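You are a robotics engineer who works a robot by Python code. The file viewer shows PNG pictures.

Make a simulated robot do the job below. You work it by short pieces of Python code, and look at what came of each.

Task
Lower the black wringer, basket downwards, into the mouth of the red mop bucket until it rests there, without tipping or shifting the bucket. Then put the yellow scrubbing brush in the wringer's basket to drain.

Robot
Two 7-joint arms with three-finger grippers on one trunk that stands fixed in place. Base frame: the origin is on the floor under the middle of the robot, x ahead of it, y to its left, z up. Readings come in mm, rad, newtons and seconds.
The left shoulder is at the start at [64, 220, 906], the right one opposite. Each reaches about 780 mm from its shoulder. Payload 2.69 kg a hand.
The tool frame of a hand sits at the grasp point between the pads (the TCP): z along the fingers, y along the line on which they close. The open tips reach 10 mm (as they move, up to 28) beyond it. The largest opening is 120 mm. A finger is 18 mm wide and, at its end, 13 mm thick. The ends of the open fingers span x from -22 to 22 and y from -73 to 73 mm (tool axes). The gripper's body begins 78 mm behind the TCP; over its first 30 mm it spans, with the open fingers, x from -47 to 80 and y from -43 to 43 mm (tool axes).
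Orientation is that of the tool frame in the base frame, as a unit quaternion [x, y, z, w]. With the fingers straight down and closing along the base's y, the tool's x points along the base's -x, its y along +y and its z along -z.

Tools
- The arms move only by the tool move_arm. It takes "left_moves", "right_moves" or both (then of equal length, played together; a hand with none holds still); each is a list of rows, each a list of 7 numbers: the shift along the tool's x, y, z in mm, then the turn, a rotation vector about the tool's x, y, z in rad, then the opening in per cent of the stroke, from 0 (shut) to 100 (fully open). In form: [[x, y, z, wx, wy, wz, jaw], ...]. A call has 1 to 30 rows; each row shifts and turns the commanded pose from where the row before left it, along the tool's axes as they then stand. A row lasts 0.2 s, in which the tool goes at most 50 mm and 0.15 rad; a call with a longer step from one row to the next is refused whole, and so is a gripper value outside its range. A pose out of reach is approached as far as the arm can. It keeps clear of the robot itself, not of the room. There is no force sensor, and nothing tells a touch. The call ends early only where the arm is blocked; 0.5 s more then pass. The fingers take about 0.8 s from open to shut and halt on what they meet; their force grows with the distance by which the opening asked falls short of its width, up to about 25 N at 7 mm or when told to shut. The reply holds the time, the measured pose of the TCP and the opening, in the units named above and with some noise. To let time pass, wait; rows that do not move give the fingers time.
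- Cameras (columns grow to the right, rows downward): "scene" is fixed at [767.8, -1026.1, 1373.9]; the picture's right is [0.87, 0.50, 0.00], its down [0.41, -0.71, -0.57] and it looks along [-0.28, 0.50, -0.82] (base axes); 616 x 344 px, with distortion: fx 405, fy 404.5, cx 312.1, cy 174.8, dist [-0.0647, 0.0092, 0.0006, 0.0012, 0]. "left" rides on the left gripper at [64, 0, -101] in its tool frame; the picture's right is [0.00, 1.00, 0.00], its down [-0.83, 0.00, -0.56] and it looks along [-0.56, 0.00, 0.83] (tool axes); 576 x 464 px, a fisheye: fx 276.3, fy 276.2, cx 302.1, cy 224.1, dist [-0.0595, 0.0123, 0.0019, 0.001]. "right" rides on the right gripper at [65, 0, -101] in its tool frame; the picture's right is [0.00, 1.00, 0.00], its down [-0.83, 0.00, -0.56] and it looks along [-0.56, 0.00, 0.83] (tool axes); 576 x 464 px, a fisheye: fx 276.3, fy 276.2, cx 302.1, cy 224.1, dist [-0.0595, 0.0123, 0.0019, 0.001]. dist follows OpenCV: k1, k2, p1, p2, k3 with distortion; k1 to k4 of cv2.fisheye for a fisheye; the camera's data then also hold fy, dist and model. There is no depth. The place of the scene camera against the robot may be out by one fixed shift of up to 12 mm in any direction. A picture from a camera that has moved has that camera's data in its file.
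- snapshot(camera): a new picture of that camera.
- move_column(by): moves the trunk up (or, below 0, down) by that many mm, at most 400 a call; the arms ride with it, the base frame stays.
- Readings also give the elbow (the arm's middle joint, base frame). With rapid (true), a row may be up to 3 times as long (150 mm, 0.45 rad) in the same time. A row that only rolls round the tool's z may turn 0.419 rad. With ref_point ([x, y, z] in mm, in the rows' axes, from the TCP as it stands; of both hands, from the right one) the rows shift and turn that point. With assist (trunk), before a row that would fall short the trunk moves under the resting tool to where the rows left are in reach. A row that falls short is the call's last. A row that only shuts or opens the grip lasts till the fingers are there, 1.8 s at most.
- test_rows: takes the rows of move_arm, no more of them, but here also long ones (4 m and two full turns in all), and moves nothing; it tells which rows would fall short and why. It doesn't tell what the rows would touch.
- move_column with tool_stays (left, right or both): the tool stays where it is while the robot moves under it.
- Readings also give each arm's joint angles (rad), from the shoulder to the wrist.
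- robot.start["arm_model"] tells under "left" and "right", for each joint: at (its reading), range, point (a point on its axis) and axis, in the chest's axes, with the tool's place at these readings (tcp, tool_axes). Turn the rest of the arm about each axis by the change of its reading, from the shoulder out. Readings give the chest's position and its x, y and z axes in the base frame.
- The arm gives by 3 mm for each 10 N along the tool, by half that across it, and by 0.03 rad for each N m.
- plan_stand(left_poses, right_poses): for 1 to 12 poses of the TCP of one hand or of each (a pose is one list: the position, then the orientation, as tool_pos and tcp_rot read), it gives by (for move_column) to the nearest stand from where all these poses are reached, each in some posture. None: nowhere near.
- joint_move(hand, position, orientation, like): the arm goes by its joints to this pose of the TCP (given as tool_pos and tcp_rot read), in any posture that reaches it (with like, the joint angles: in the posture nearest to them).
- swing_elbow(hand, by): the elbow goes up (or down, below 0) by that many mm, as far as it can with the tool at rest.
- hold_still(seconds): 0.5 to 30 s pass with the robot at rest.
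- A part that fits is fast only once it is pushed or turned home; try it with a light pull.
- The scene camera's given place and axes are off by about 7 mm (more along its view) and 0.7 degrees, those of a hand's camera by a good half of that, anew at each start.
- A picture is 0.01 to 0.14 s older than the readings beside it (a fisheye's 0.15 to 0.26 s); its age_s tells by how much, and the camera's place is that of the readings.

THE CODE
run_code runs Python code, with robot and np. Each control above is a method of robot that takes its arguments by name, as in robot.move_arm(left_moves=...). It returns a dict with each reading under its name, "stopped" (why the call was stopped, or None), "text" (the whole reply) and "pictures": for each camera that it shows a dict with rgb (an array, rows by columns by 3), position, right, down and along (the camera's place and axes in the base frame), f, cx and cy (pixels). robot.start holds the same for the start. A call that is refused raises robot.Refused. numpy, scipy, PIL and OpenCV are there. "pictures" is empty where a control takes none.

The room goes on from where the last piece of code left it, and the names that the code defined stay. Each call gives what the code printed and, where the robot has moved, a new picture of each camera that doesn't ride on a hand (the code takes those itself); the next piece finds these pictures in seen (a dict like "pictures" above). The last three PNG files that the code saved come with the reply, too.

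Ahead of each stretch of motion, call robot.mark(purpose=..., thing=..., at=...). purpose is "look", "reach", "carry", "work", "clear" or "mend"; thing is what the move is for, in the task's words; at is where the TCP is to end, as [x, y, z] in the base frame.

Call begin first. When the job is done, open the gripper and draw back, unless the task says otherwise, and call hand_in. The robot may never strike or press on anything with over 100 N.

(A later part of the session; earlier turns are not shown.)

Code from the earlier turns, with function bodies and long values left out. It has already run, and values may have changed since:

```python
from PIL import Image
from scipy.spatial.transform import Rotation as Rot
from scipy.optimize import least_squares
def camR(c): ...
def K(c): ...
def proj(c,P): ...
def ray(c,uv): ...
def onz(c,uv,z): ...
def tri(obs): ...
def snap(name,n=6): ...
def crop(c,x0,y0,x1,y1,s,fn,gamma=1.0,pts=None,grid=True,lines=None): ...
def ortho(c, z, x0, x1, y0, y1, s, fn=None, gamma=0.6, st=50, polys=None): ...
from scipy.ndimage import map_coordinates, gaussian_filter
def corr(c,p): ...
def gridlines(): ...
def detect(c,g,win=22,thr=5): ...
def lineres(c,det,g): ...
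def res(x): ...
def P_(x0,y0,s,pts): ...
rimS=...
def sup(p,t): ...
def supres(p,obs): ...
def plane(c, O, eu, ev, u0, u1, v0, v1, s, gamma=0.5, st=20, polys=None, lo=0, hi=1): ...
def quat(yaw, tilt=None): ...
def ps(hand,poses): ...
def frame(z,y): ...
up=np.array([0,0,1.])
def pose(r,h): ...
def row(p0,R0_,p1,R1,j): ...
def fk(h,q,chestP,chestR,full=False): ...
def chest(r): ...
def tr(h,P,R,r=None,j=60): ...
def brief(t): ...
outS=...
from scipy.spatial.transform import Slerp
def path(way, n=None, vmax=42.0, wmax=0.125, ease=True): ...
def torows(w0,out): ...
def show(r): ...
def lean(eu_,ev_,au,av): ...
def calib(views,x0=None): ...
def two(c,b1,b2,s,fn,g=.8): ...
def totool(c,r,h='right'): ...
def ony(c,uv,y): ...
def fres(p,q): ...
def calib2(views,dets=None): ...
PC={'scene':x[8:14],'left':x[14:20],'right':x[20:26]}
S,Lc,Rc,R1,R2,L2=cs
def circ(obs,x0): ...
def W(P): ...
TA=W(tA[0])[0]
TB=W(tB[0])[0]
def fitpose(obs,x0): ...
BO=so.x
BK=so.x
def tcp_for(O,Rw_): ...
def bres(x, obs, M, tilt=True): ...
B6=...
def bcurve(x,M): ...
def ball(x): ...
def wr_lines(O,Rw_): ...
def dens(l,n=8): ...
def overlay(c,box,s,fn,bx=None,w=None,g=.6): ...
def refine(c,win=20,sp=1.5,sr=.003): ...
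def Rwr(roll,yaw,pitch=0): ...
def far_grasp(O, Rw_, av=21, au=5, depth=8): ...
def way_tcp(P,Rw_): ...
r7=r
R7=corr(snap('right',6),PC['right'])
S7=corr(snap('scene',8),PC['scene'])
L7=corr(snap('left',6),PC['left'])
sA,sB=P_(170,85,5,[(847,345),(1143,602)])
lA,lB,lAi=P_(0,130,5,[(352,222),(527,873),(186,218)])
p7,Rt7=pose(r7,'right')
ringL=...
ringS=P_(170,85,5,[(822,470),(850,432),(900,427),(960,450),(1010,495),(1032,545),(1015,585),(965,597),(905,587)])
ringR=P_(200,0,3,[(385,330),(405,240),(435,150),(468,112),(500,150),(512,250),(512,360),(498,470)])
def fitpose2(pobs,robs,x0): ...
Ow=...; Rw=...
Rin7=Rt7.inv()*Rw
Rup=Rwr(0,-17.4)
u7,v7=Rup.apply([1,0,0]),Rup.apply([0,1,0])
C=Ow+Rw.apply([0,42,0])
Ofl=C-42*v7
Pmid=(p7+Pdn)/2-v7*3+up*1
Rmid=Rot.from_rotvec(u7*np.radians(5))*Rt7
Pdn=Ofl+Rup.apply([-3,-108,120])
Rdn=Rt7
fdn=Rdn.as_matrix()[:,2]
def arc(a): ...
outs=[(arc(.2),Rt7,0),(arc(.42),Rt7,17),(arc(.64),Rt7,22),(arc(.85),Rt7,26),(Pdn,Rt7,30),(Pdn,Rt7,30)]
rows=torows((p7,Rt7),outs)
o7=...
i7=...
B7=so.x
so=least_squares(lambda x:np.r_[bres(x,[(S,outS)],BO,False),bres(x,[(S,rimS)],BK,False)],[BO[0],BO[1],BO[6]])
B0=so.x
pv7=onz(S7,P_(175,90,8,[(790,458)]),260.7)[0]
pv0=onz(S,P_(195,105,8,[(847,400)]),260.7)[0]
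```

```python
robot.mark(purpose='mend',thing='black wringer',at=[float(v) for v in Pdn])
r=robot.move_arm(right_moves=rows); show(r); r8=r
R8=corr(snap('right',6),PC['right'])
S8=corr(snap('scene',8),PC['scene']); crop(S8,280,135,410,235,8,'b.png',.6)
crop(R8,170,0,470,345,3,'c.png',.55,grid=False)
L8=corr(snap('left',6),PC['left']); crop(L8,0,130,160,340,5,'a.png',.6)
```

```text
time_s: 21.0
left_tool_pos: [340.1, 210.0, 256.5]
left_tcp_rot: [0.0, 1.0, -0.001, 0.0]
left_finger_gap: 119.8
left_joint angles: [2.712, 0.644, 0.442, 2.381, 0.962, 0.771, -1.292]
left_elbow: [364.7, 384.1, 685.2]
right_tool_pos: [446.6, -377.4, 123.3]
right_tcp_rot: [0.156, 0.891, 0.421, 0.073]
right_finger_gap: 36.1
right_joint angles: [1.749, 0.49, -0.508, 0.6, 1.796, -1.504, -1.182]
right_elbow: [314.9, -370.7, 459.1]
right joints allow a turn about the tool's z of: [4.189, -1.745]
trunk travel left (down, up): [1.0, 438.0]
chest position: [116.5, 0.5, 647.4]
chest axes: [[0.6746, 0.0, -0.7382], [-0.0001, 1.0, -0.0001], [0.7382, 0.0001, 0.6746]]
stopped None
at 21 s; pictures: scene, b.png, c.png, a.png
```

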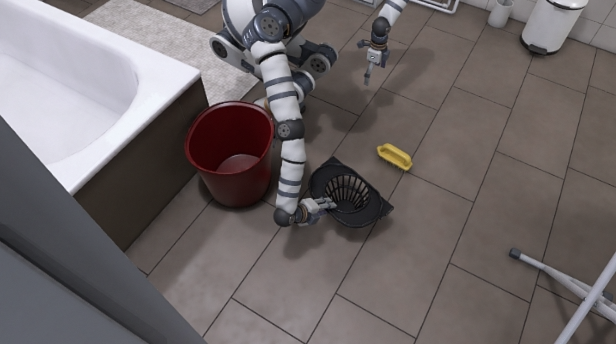

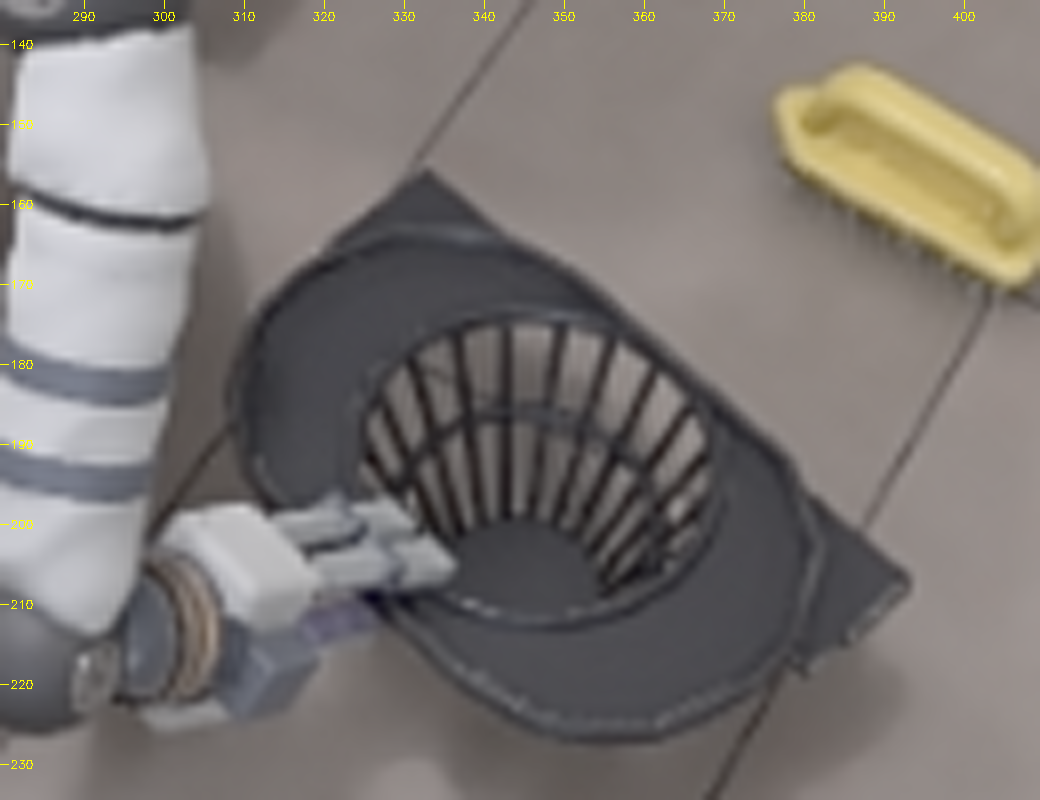

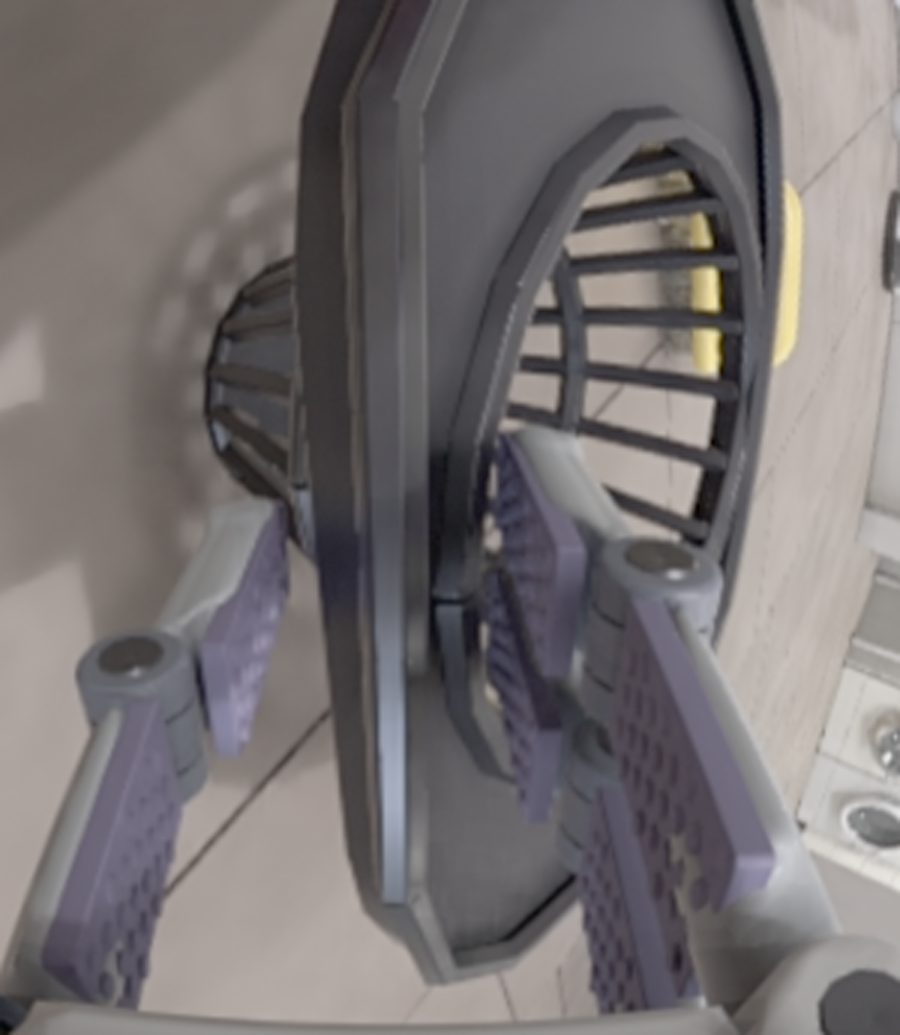

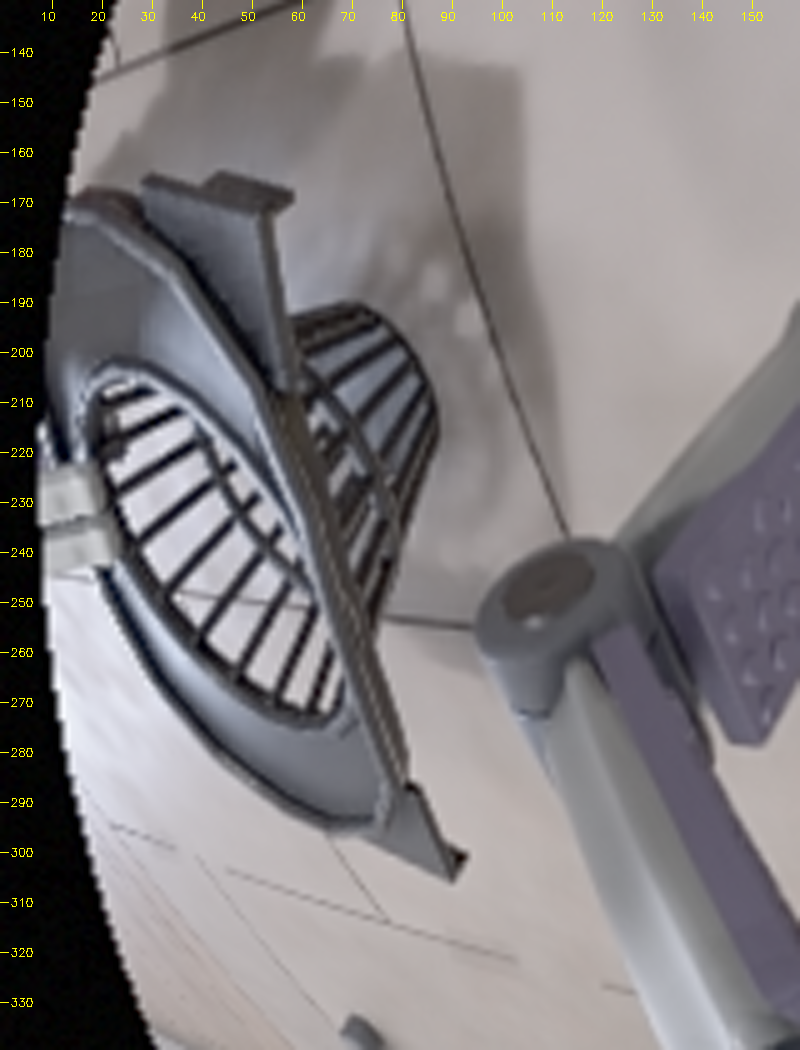

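```python
p8,Rt8=pose(r8,'right'); f8=Rt8.as_matrix()[:,2]
yaw0=np.radians(-58.3); yaw7=yaw0-np.radians(14)
def rimgrasp(cx,cy,yaw,loc=np.radians(52),dz=0,leanin=9):
    # loc: local polar angle from the long axis
    a,b,n=161.,144.,2.27
    rr=(abs(np.cos(loc)/a)**n+abs(np.sin(loc)/b)**n)**(-1/n); P=np.array([rr*np.cos(loc),rr*np.sin(loc),0])
    N=np.array([abs(P[0]/a)**(n-1)/a,abs(P[1]/b)**(n-1)/b,0]); N/=np.linalg.norm(N)
    Rz=Rot.from_euler('z',yaw); P=Rz.apply(P)+[cx,cy,279+dz]; N=Rz.apply(N)
    return P,frame(-up-N*np.tan(np.radians(leanin)),N)
Pb,Rb=rimgrasp(B7[0],B7[1],yaw7); fb=Rb.as_matrix()[:,2]; print(Pb,Rb.as_matrix())
Pe,Re=rimgrasp(B0[0],B0[1],yaw0); print(Pe)
sl=Slerp([0,1],Rot.concatenate([Rt8,Rb]))
way=[(p8,Rt8,30),(p8-f8*10+up*8,Rt8,52),(p8-f8*18+up*70+[-10,0,0],sl(.12),55),(np.array([360,-410,335.]),sl(.55),55),(np.array([275,-420,372.]),sl(.88),55),(Pb-fb*80,Rb,55)]
rows,out=path(way,vmax=40,wmax=.12)
for P,R,j in out: print(np.round(P),round(j))
more=torows((Pb-fb*80,Rb),[(Pb,Rb,40),(Pe,Re,0),(Pe-Re.as_matrix()[:,2]*70,Re,50)])
print(len(rows),robot.test_rows(right_moves=rows+more)['text'])
```

```text
[ 205.0189 -428.1045  279.    ] [[ 0.2057  0.9666 -0.1531]
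 [ 0.9786 -0.2031  0.0322]
 [ 0.     -0.1564 -0.9877]]
[ 331.3798 -409.5061  279.    ]
[ 443. -385.  142.] 52
[ 437. -389.  180.] 54
[ 430. -391.  212.] 55
[ 421. -394.  238.] 55
[ 411. -398.  261.] 55
[ 401. -401.  283.] 55
[ 389. -404.  302.] 55
[ 377. -407.  318.] 55
[ 364. -409.  331.] 55
[ 351. -411.  342.] 55
[ 337. -413.  352.] 55
[ 322. -415.  361.] 55
[ 304. -416.  368.] 55
[ 284. -419.  372.] 55
[ 259. -423.  370.] 55
[ 233. -428.  363.] 55
[ 217. -431.  358.] 55
17 every row is in reach
at 21 s; pictures: scene
```

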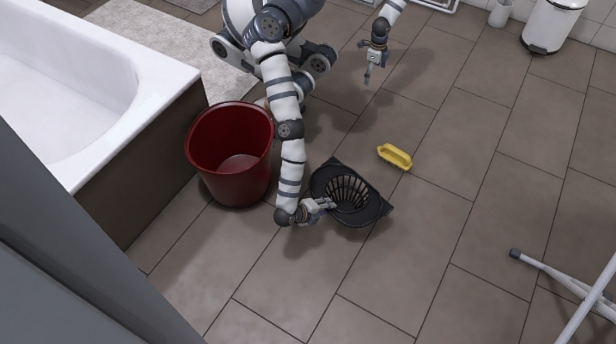

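```python
pA=p8-v7*13+up*5
way=[(pA,Rt8,52),(pA-v7*8+up*65+[-8,0,0],sl(.12),55),(np.array([360,-412,335.]),sl(.55),55),(np.array([275,-420,372.]),sl(.88),55),(Pb-fb*80,Rb,55)]
rows,out=path(way,vmax=44,wmax=.135)
rows=torows((p8,Rt8),[(p8-v7*6+up*2,Rt8,52),(pA,Rt8,52)])+rows
print(len(rows),robot.test_rows(right_moves=rows)['text'])
robot.mark(purpose='mend',thing='red mop bucket',at=[float(v) for v in way[-1][0]])
r=robot.move_arm(right_moves=rows); show(r); r9=r; print(way[-1][0])
R9=corr(snap('right',6),PC['right'])
S9=corr(snap('scene',8),PC['scene'])
L9=corr(snap('left',8),PC['left'])
Ls=[(proj(R9,bcurve(np.r_[B7[:2],yaw7,0,0,0],M)),(0,255,0)) for M in(BO,BK)]
crop(R9,0,0,576,464,2,'a.png',.6,lines=Ls)
crop(S9,170,85,410,240,5,'b.png',.6)
```

```text
17 every row is in reach
time_s: 24.8
left_tool_pos: [340.1, 209.9, 256.4]
left_tcp_rot: [0.0, 1.0, 0.0, 0.0]
left_finger_gap: 119.8
left_joint angles: [2.712, 0.644, 0.442, 2.379, 0.962, 0.771, -1.292]
left_elbow: [365.2, 384.8, 684.3]
right_tool_pos: [214.9, -429.7, 357.1]
right_tcp_rot: [0.775, 0.627, -0.05, -0.057]
right_finger_gap: 66.0
right_joint angles: [2.496, -0.012, -1.26, 2.417, 1.616, -1.204, -0.593]
right_elbow: [419.9, -243.2, 651.4]
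right joints allow a turn about the tool's z of: [3.491, -2.443]
trunk travel left (down, up): [1.0, 438.0]
chest position: [116.5, 0.4, 647.5]
chest axes: [[0.6745, 0.0, -0.7383], [0.0, 1.0, 0.0], [0.7383, 0.0, 0.6745]]
stopped None
[ 217.2661 -430.6784  358.0151]
at 25 s; pictures: scene, a.png, b.png
```

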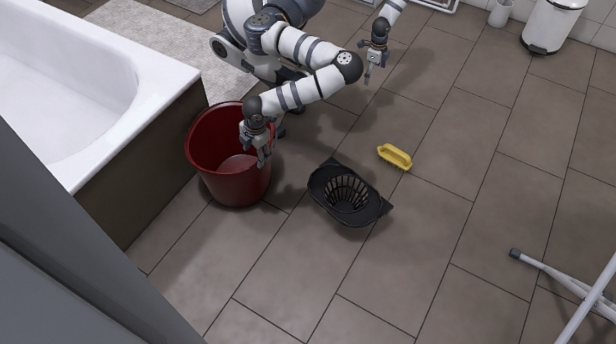

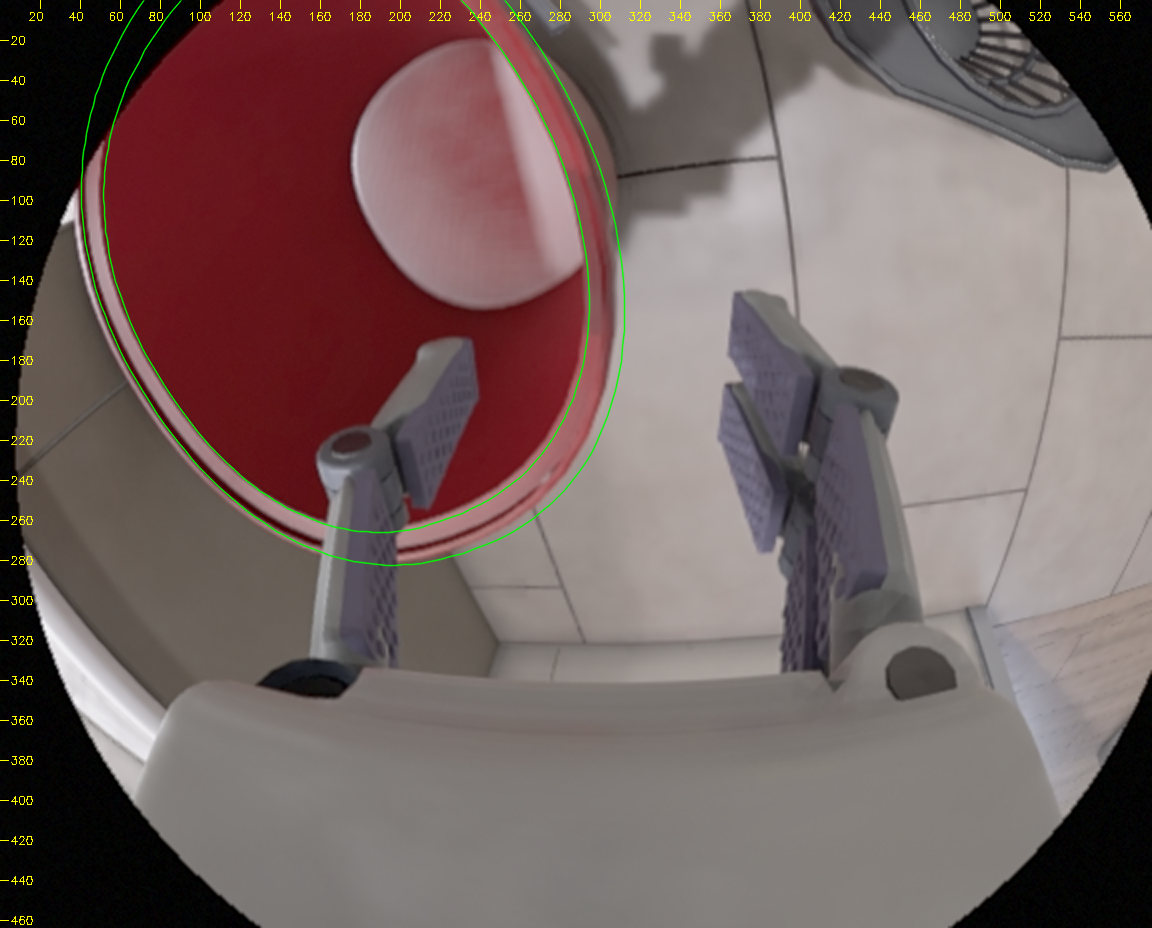

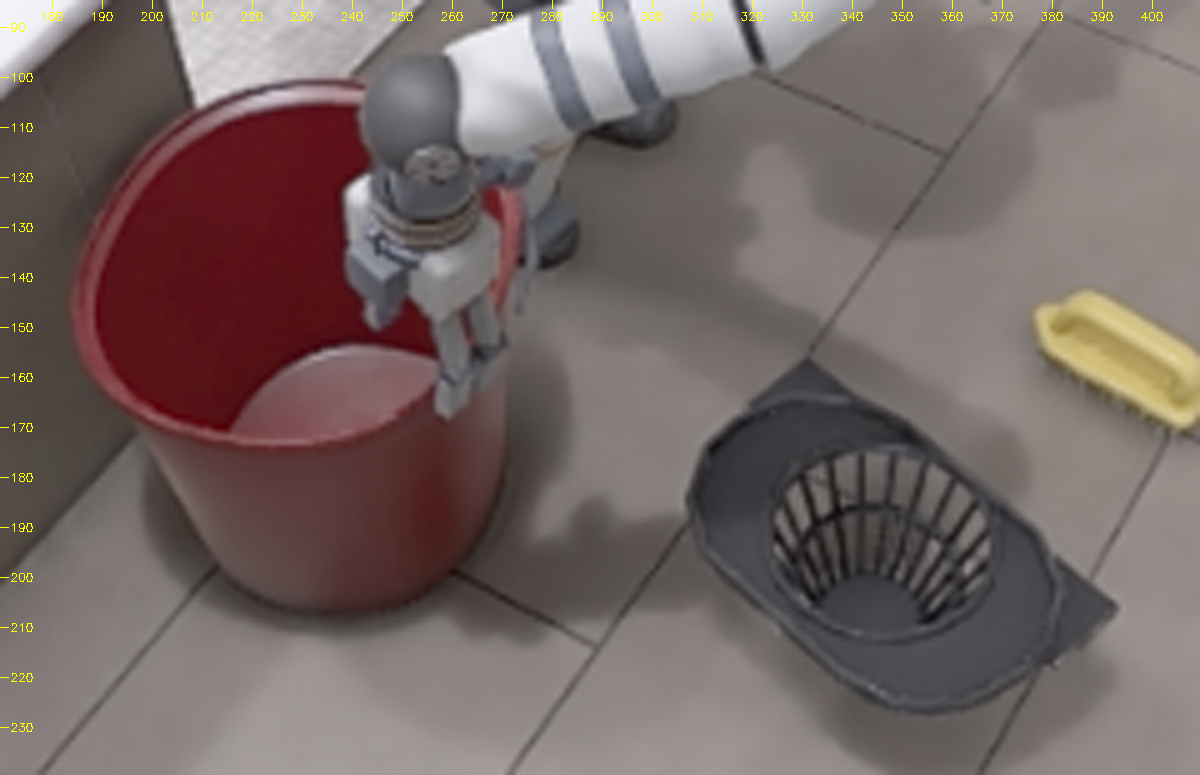

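```python
p9,Rt9=pose(r9,'right'); Nb=Rb.as_matrix()[:,1]
Pb2=Pb-Nb*2.5+fb*3
rows,out=path([(p9,Rt9,55),(Pb2,Rb,36)],vmax=30)
rows+=[[0,0,0,0,0,0,0]]
robot.mark(purpose='mend',thing='red mop bucket',at=[float(v) for v in Pb2])
r=robot.move_arm(right_moves=rows); show(r); r10=r; print(Pb2)
R10=corr(snap('right',6),PC['right']); S10=corr(snap('scene',8),PC['scene'])
crop(R10,0,0,576,464,2,'a.png',.6)
overlay(S10,(170,85,325,225),7,'b.png',np.r_[B7[:2],yaw7,0,0,0])
```

```text
time_s: 26.9
left_tool_pos: [340.1, 209.9, 256.5]
left_tcp_rot: [0.0, 1.0, 0.0, 0.0]
left_finger_gap: 119.8
left_joint angles: [2.717, 0.644, 0.442, 2.384, 0.967, 0.771, -1.293]
left_elbow: [365.4, 383.3, 680.6]
right_tool_pos: [202.6, -430.1, 274.6]
right_tcp_rot: [0.769, 0.634, -0.05, -0.062]
right_finger_gap: 12.8
right_joint angles: [2.314, 0.056, -1.016, 2.316, 1.892, -1.138, -0.66]
right_elbow: [416.6, -262.2, 593.2]
right joints allow a turn about the tool's z of: [4.014, -2.793]
trunk travel left (down, up): [1.0, 438.0]
chest position: [116.3, -0.2, 645.7]
chest axes: [[0.6753, 0.0, -0.7376], [0.0, 1.0, 0.0], [0.7376, 0.0, 0.6753]]
stopped None
[ 202.1432 -427.5001  276.428 ]
at 27 s; pictures: scene, a.png, b.png
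```

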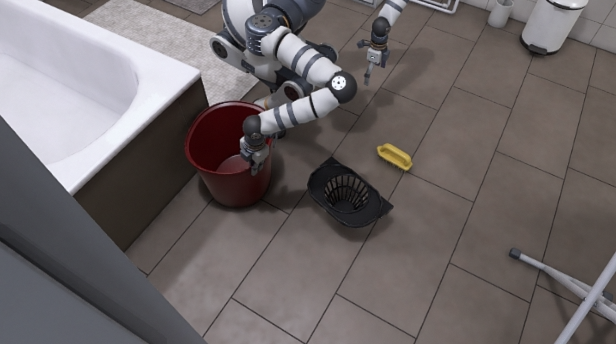

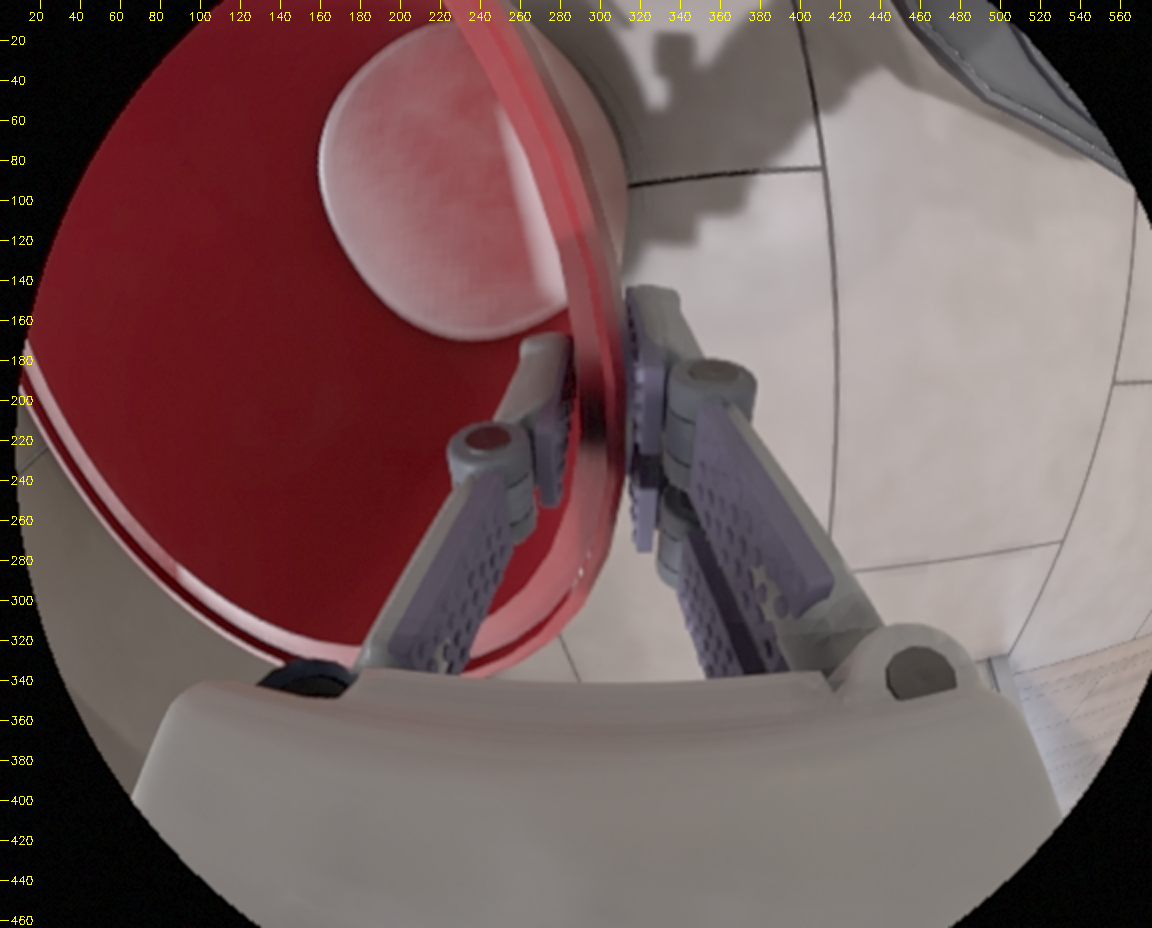

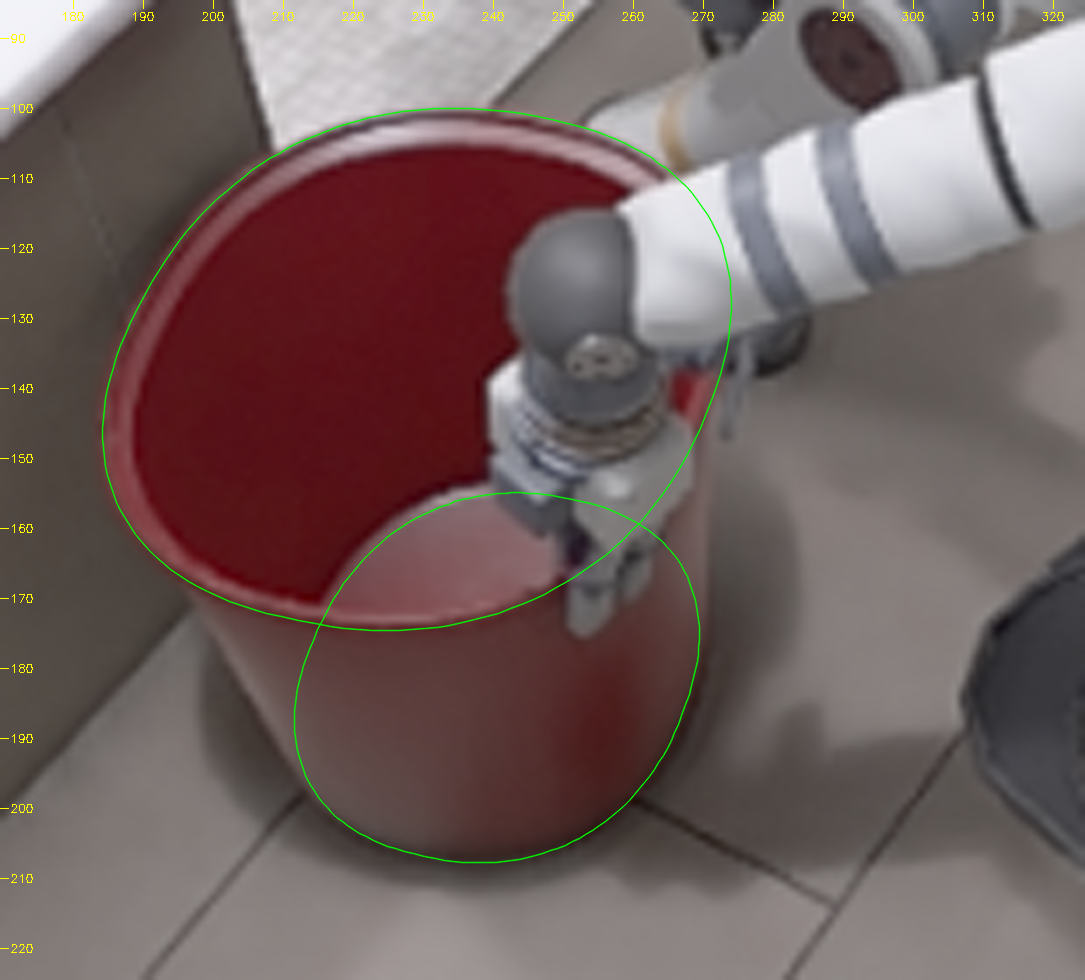

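```python
p10,Rt10=pose(r10,'right'); p10=(p10+Pb2)/2
dR=Rot.from_euler('z',yaw0-yaw7)
Pe=dR.apply(p10-[B7[0],B7[1],0])+[B0[0],B0[1],0]; Re=dR*Rb; print(Pe)
hs=Slerp([0,1],Rot.concatenate([Rb,Re]))
way=[(p10,Rb,0),(p10+(Pe-p10)*.15+up*2.5,hs(.15),0),(p10+(Pe-p10)*.85+up*2.5,hs(.85),0),(Pe,Re,0)]
rows,out=path(way,vmax=16)
print(len(rows),robot.test_rows(right_moves=rows)['text'])
robot.mark(purpose='mend',thing='red mop bucket',at=[float(v) for v in Pe])
r=robot.move_arm(right_moves=rows); show(r); r11=r
R11=corr(snap('right',6),PC['right']); S11=corr(snap('scene',8),PC['scene'])
X0=np.r_[B0[:2],yaw0,0,0,0]
overlay(S,(195,105,315,235),6,'t.png',X0); a=np.array(Image.open('t.png')); overlay(S11,(195,105,315,235),6,'t.png',X0); b=np.array(Image.open('t.png'))
import os; os.remove('t.png'); Image.fromarray(np.hstack([a,b])).save('b.png')
crop(R11,0,0,576,464,2,'a.png',.6)
```

```text
[ 328.9794 -410.8215  275.514 ]
10 every row is in reach
time_s: 29.3
left_tool_pos: [340.1, 209.9, 256.4]
left_tcp_rot: [0.0, 1.0, 0.0, 0.0]
left_finger_gap: 119.8
left_joint angles: [2.717, 0.644, 0.442, 2.384, 0.967, 0.771, -1.293]
left_elbow: [365.4, 383.3, 680.6]
right_tool_pos: [327.8, -408.7, 274.2]
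right_tcp_rot: [0.69, 0.72, -0.058, -0.055]
right_finger_gap: 10.8
right_joint angles: [2.417, -0.234, -1.025, 2.094, 1.679, -1.044, -0.314]
right_elbow: [421.0, -175.5, 620.0]
right joints allow a turn about the tool's z of: [3.316, -2.793]
trunk travel left (down, up): [1.0, 438.0]
chest position: [116.3, -0.2, 645.7]
chest axes: [[0.6753, 0.0, -0.7376], [0.0, 1.0, 0.0], [0.7376, 0.0, 0.6753]]
stopped None
at 29 s; pictures: scene, b.png, a.png
```

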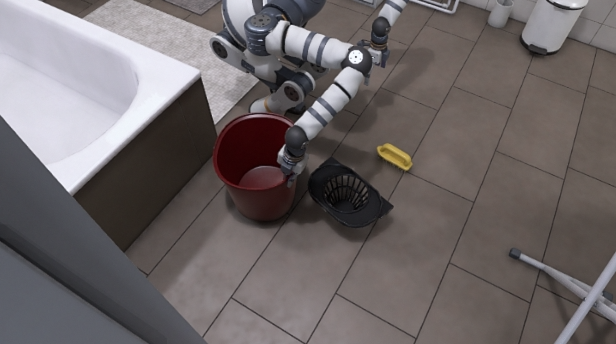

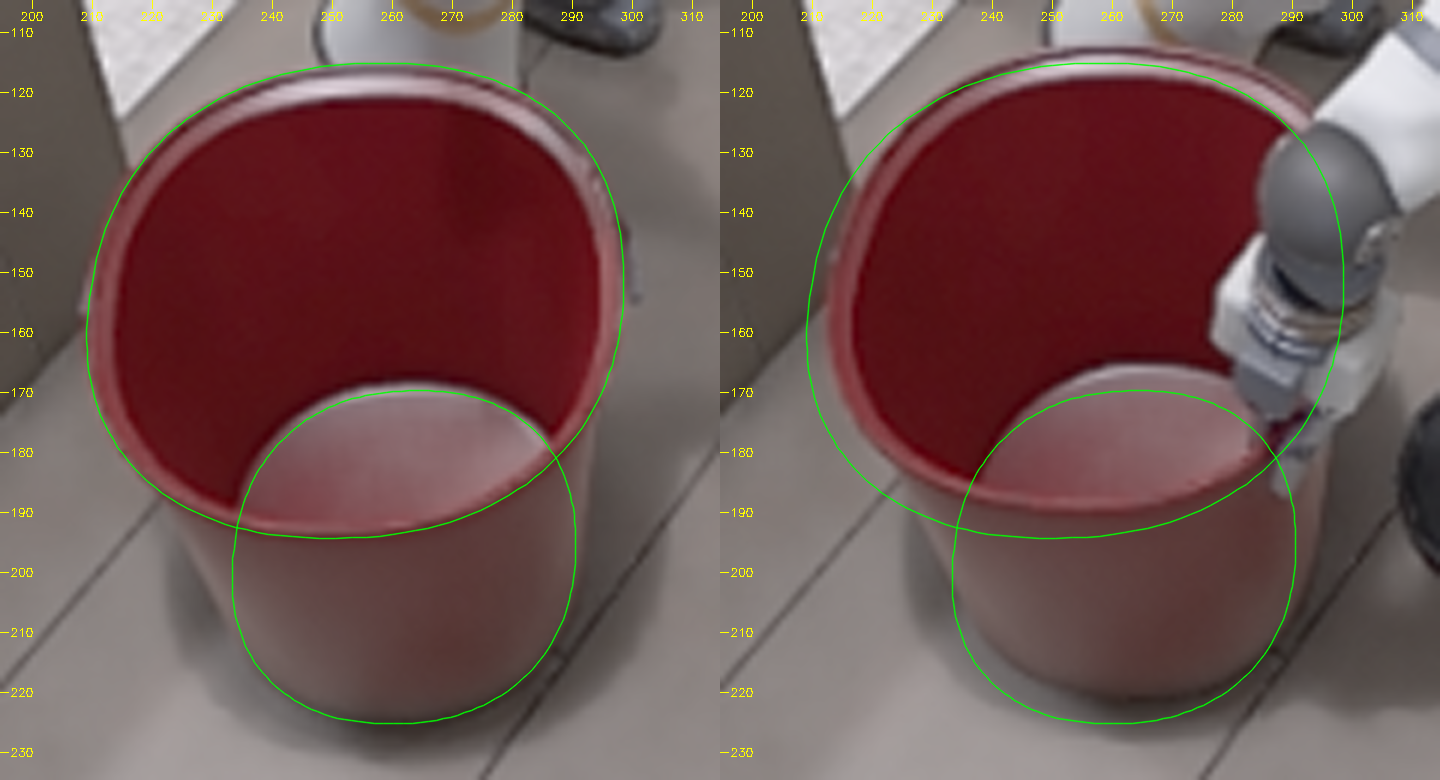

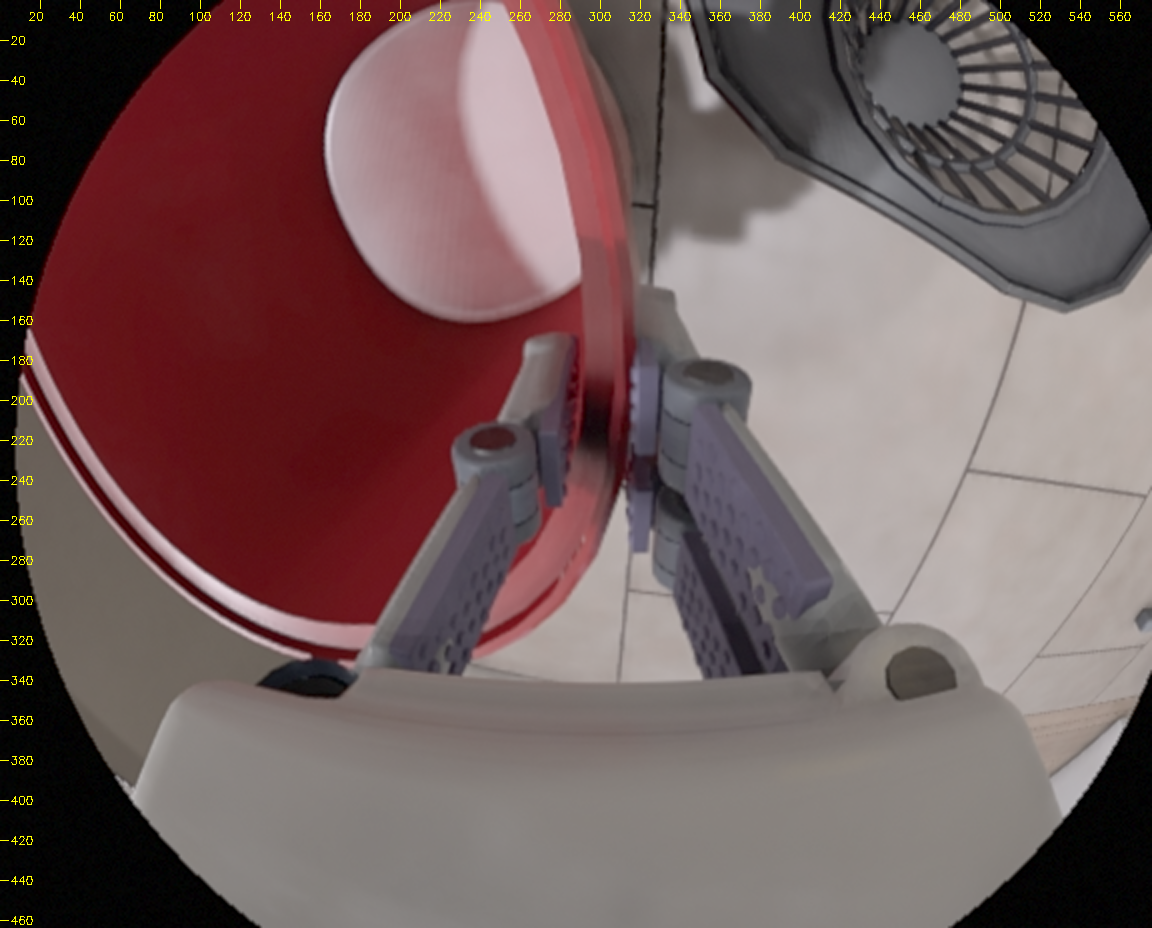

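```python
def inner_edge(c,cx,cy,z=275.5,skip=None):
    # radial search for the step from the dark inside to the light ledge
    out=[]; rr=np.arange(112,178,.5)
    for a in np.radians(np.arange(0,360,4)):
        P=np.c_[cx+rr*np.cos(a),cy+rr*np.sin(a),np.full(len(rr),z)]; uv=proj(c,P)
        if uv.min()<2 or uv[:,0].max()>c['rgb'].shape[1]-3 or uv[:,1].max()>c['rgb'].shape[0]-3: continue
        Rr,Gg=[map_coordinates(c['rgb'][:,:,k],[uv[:,1],uv[:,0]],order=1) for k in(0,1)]
        if Gg[:10].max()>14 or Rr[:10].min()<25: continue
        top=Gg.max(); j=np.argmax(Gg>Gg[:10].mean()+10)
        if j<10 or j>len(rr)-12: continue
        pk=Gg[j:j+12].max(); jj=np.argmax(Gg>(Gg[:10].mean()+pk)/2)
        if Rr[jj+4]<1.25*Gg[jj+4]: continue
        out.append(P[jj])
    return np.array(out)
E0=inner_edge(S,B0[0],B0[1]); E11=inner_edge(S11,178,-376); print(len(E0),len(E11))
def register(E,E0,x0):
    a0=np.arctan2(E0[:,1]-B0[1],E0[:,0]-B0[0]); r0=np.hypot(E0[:,1]-B0[1],E0[:,0]-B0[0]); o=np.argsort(a0); a0,r0=a0[o],r0[o]
    def f(x):
        a=np.arctan2(E[:,1]-x[1],E[:,0]-x[0])-x[2]; a=(a+np.pi)%(2*np.pi)-np.pi
        ok=np.abs(((a[:,None]-a0[None])+np.pi)%(2*np.pi)-np.pi).min(1)<.08
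        return (np.hypot(E[:,1]-x[1],E[:,0]-x[0])-np.interp(a,a0,r0,period=2*np.pi))*ok
    so=least_squares(f,x0,loss='soft_l1',x_scale=[1,1,.01]); return so.x,np.std(so.fun)
x,s=register(E11,E0,[178,-376,-.1]); print(x,np.degrees(x[2]),s,'shift',x[:2]-B0[:2])
x7,s=register(inner_edge(S7,59,-374),E0,[59,-374,-.2]); print(x7,np.degrees(x7[2]),s)
print('far pivot',onz(S,P_(195,105,6,[(82,307)]),262),onz(S11,P_(195,105,6,[(831-720,262)]),262))
```

```text
70 52
[ 178.3392 -372.9976   -0.145 ] -8.308956144158717 5.563534106830993 shift [ 1.4858 19.4486]
[  59.5211 -373.8799   -0.2868] -16.42963660801207 2.5499841980477553
far pivot [[  38.7952 -474.3832  262.    ]] [[  32.31   -439.8673  262.    ]]
at 29 s; pictures: none, as the robot has not moved
```

```python
p11,Rt11=pose(r11,'right')
Rn=Rot.from_euler('z',np.radians(10))*Re
rows,out=path([(Pe,Re,0),(Pe+[2,-1,0],Rn,0)],wmax=.05)
robot.mark(purpose='mend',thing='red mop bucket',at=[float(v) for v in Pe+[2,-1,0]])
r=robot.move_arm(right_moves=rows); show(r); r12=r
R12=corr(snap('right',6),PC['right']); S12=corr(snap('scene',8),PC['scene'])
def cmp_bucket(c,fn='b.png'):
    overlay(S,(195,105,315,235),6,'t.png',X0); a=np.array(Image.open('t.png')); overlay(c,(195,105,315,235),6,'t.png',X0); b=np.array(Image.open('t.png'))
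    os.remove('t.png'); Image.fromarray(np.hstack([a,b])).save(fn)
    x,s=register(inner_edge(c,178,-388),E0,[178,-388,0]); print(x,np.degrees(x[2]),s,'shift',x[:2]-B0[:2]); return x
cmp_bucket(S12)
crop(R12,0,0,576,464,2,'a.png',.6)
```

```text
time_s: 30.7
left_tool_pos: [340.0, 209.9, 256.6]
left_tcp_rot: [0.0, 1.0, 0.0, 0.0]
left_finger_gap: 119.8
left_joint angles: [2.712, 0.644, 0.442, 2.381, 0.962, 0.771, -1.292]
left_elbow: [365.4, 383.3, 680.6]
right_tool_pos: [330.2, -409.1, 273.6]
right_tcp_rot: [0.627, 0.775, -0.063, -0.051]
right_finger_gap: 10.7
right_joint angles: [2.471, -0.216, -0.963, 2.098, 1.663, -0.948, -0.48]
right_elbow: [420.0, -179.3, 636.3]
right joints allow a turn about the tool's z of: [3.491, -2.618]
trunk travel left (down, up): [1.0, 438.0]
chest position: [115.9, -0.3, 647.1]
chest axes: [[0.6744, 0.0, -0.7384], [0.0, 1.0, 0.0], [0.7384, 0.0, 0.6744]]
stopped None
[ 178.2786 -392.9114   -0.0125] -0.7168093181402697 5.867547742474365 shift [ 1.4251 -0.4651]
at 31 s; pictures: scene, b.png, a.png
```

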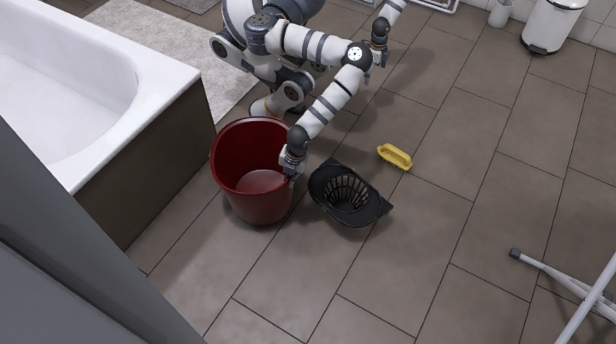

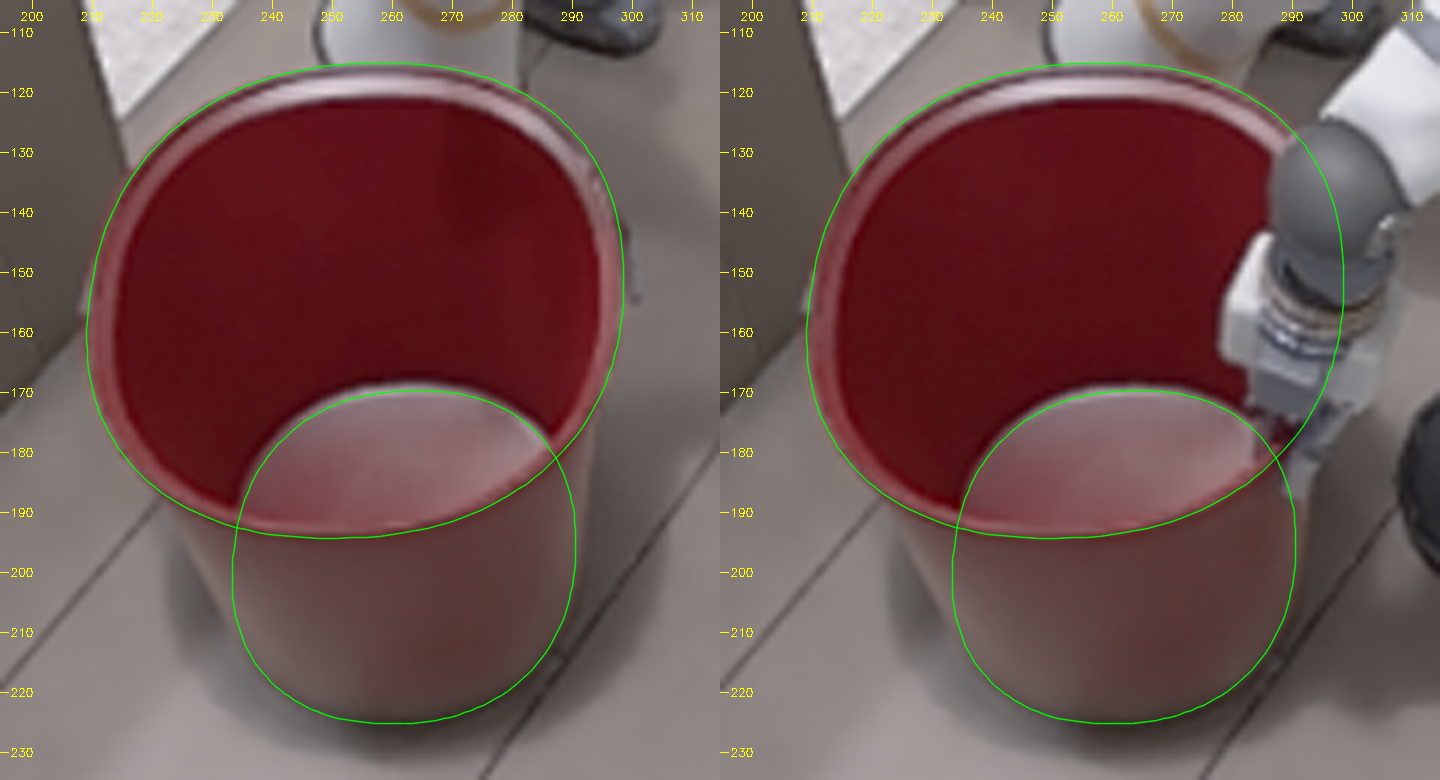

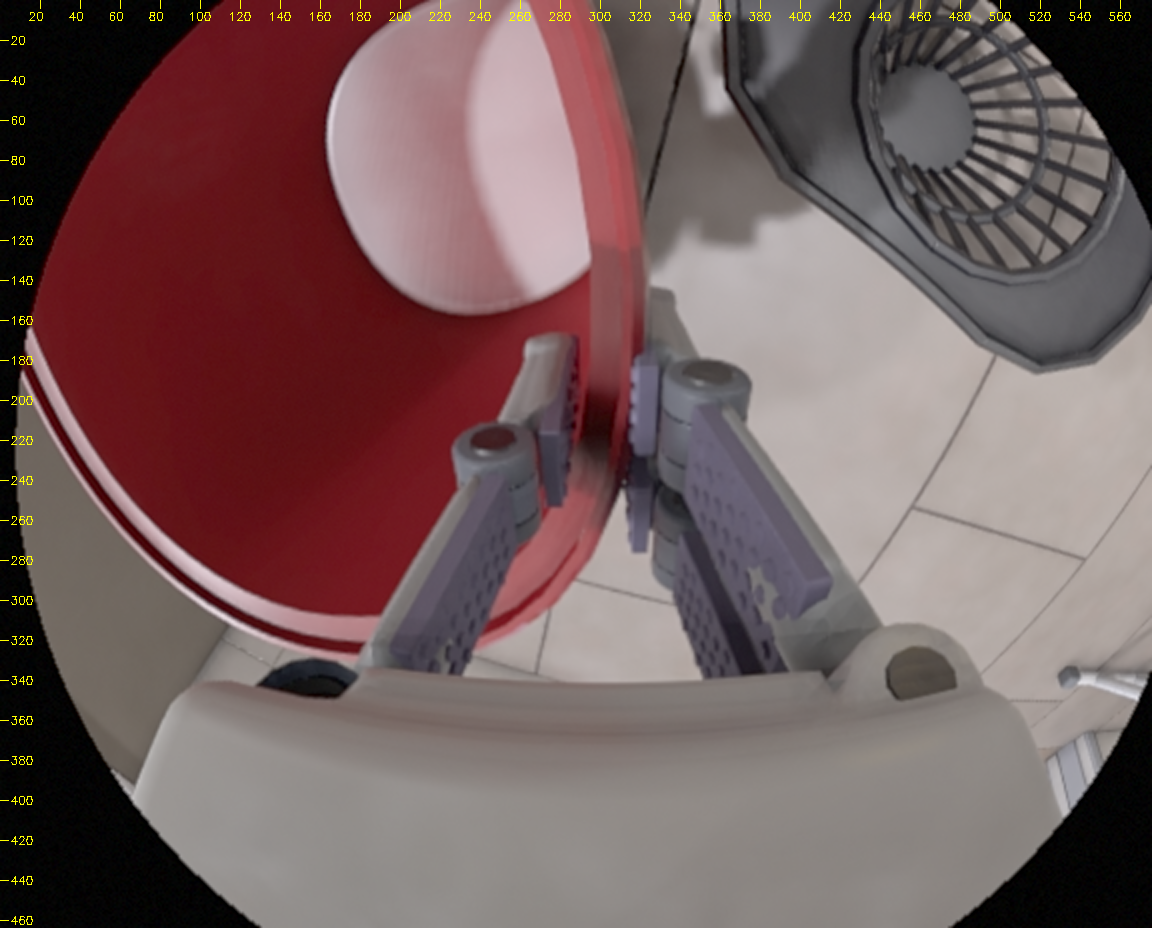

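```python
L12=corr(snap('left',8),PC['left'])
crop(S12,300,148,400,235,10,'a.png',.6); crop(L12,0,150,110,320,6,'b.png',.6); crop(R12,350,0,576,200,4,'c.png',.6)
```

```text
at 31 s; pictures: a.png, b.png, c.png
```

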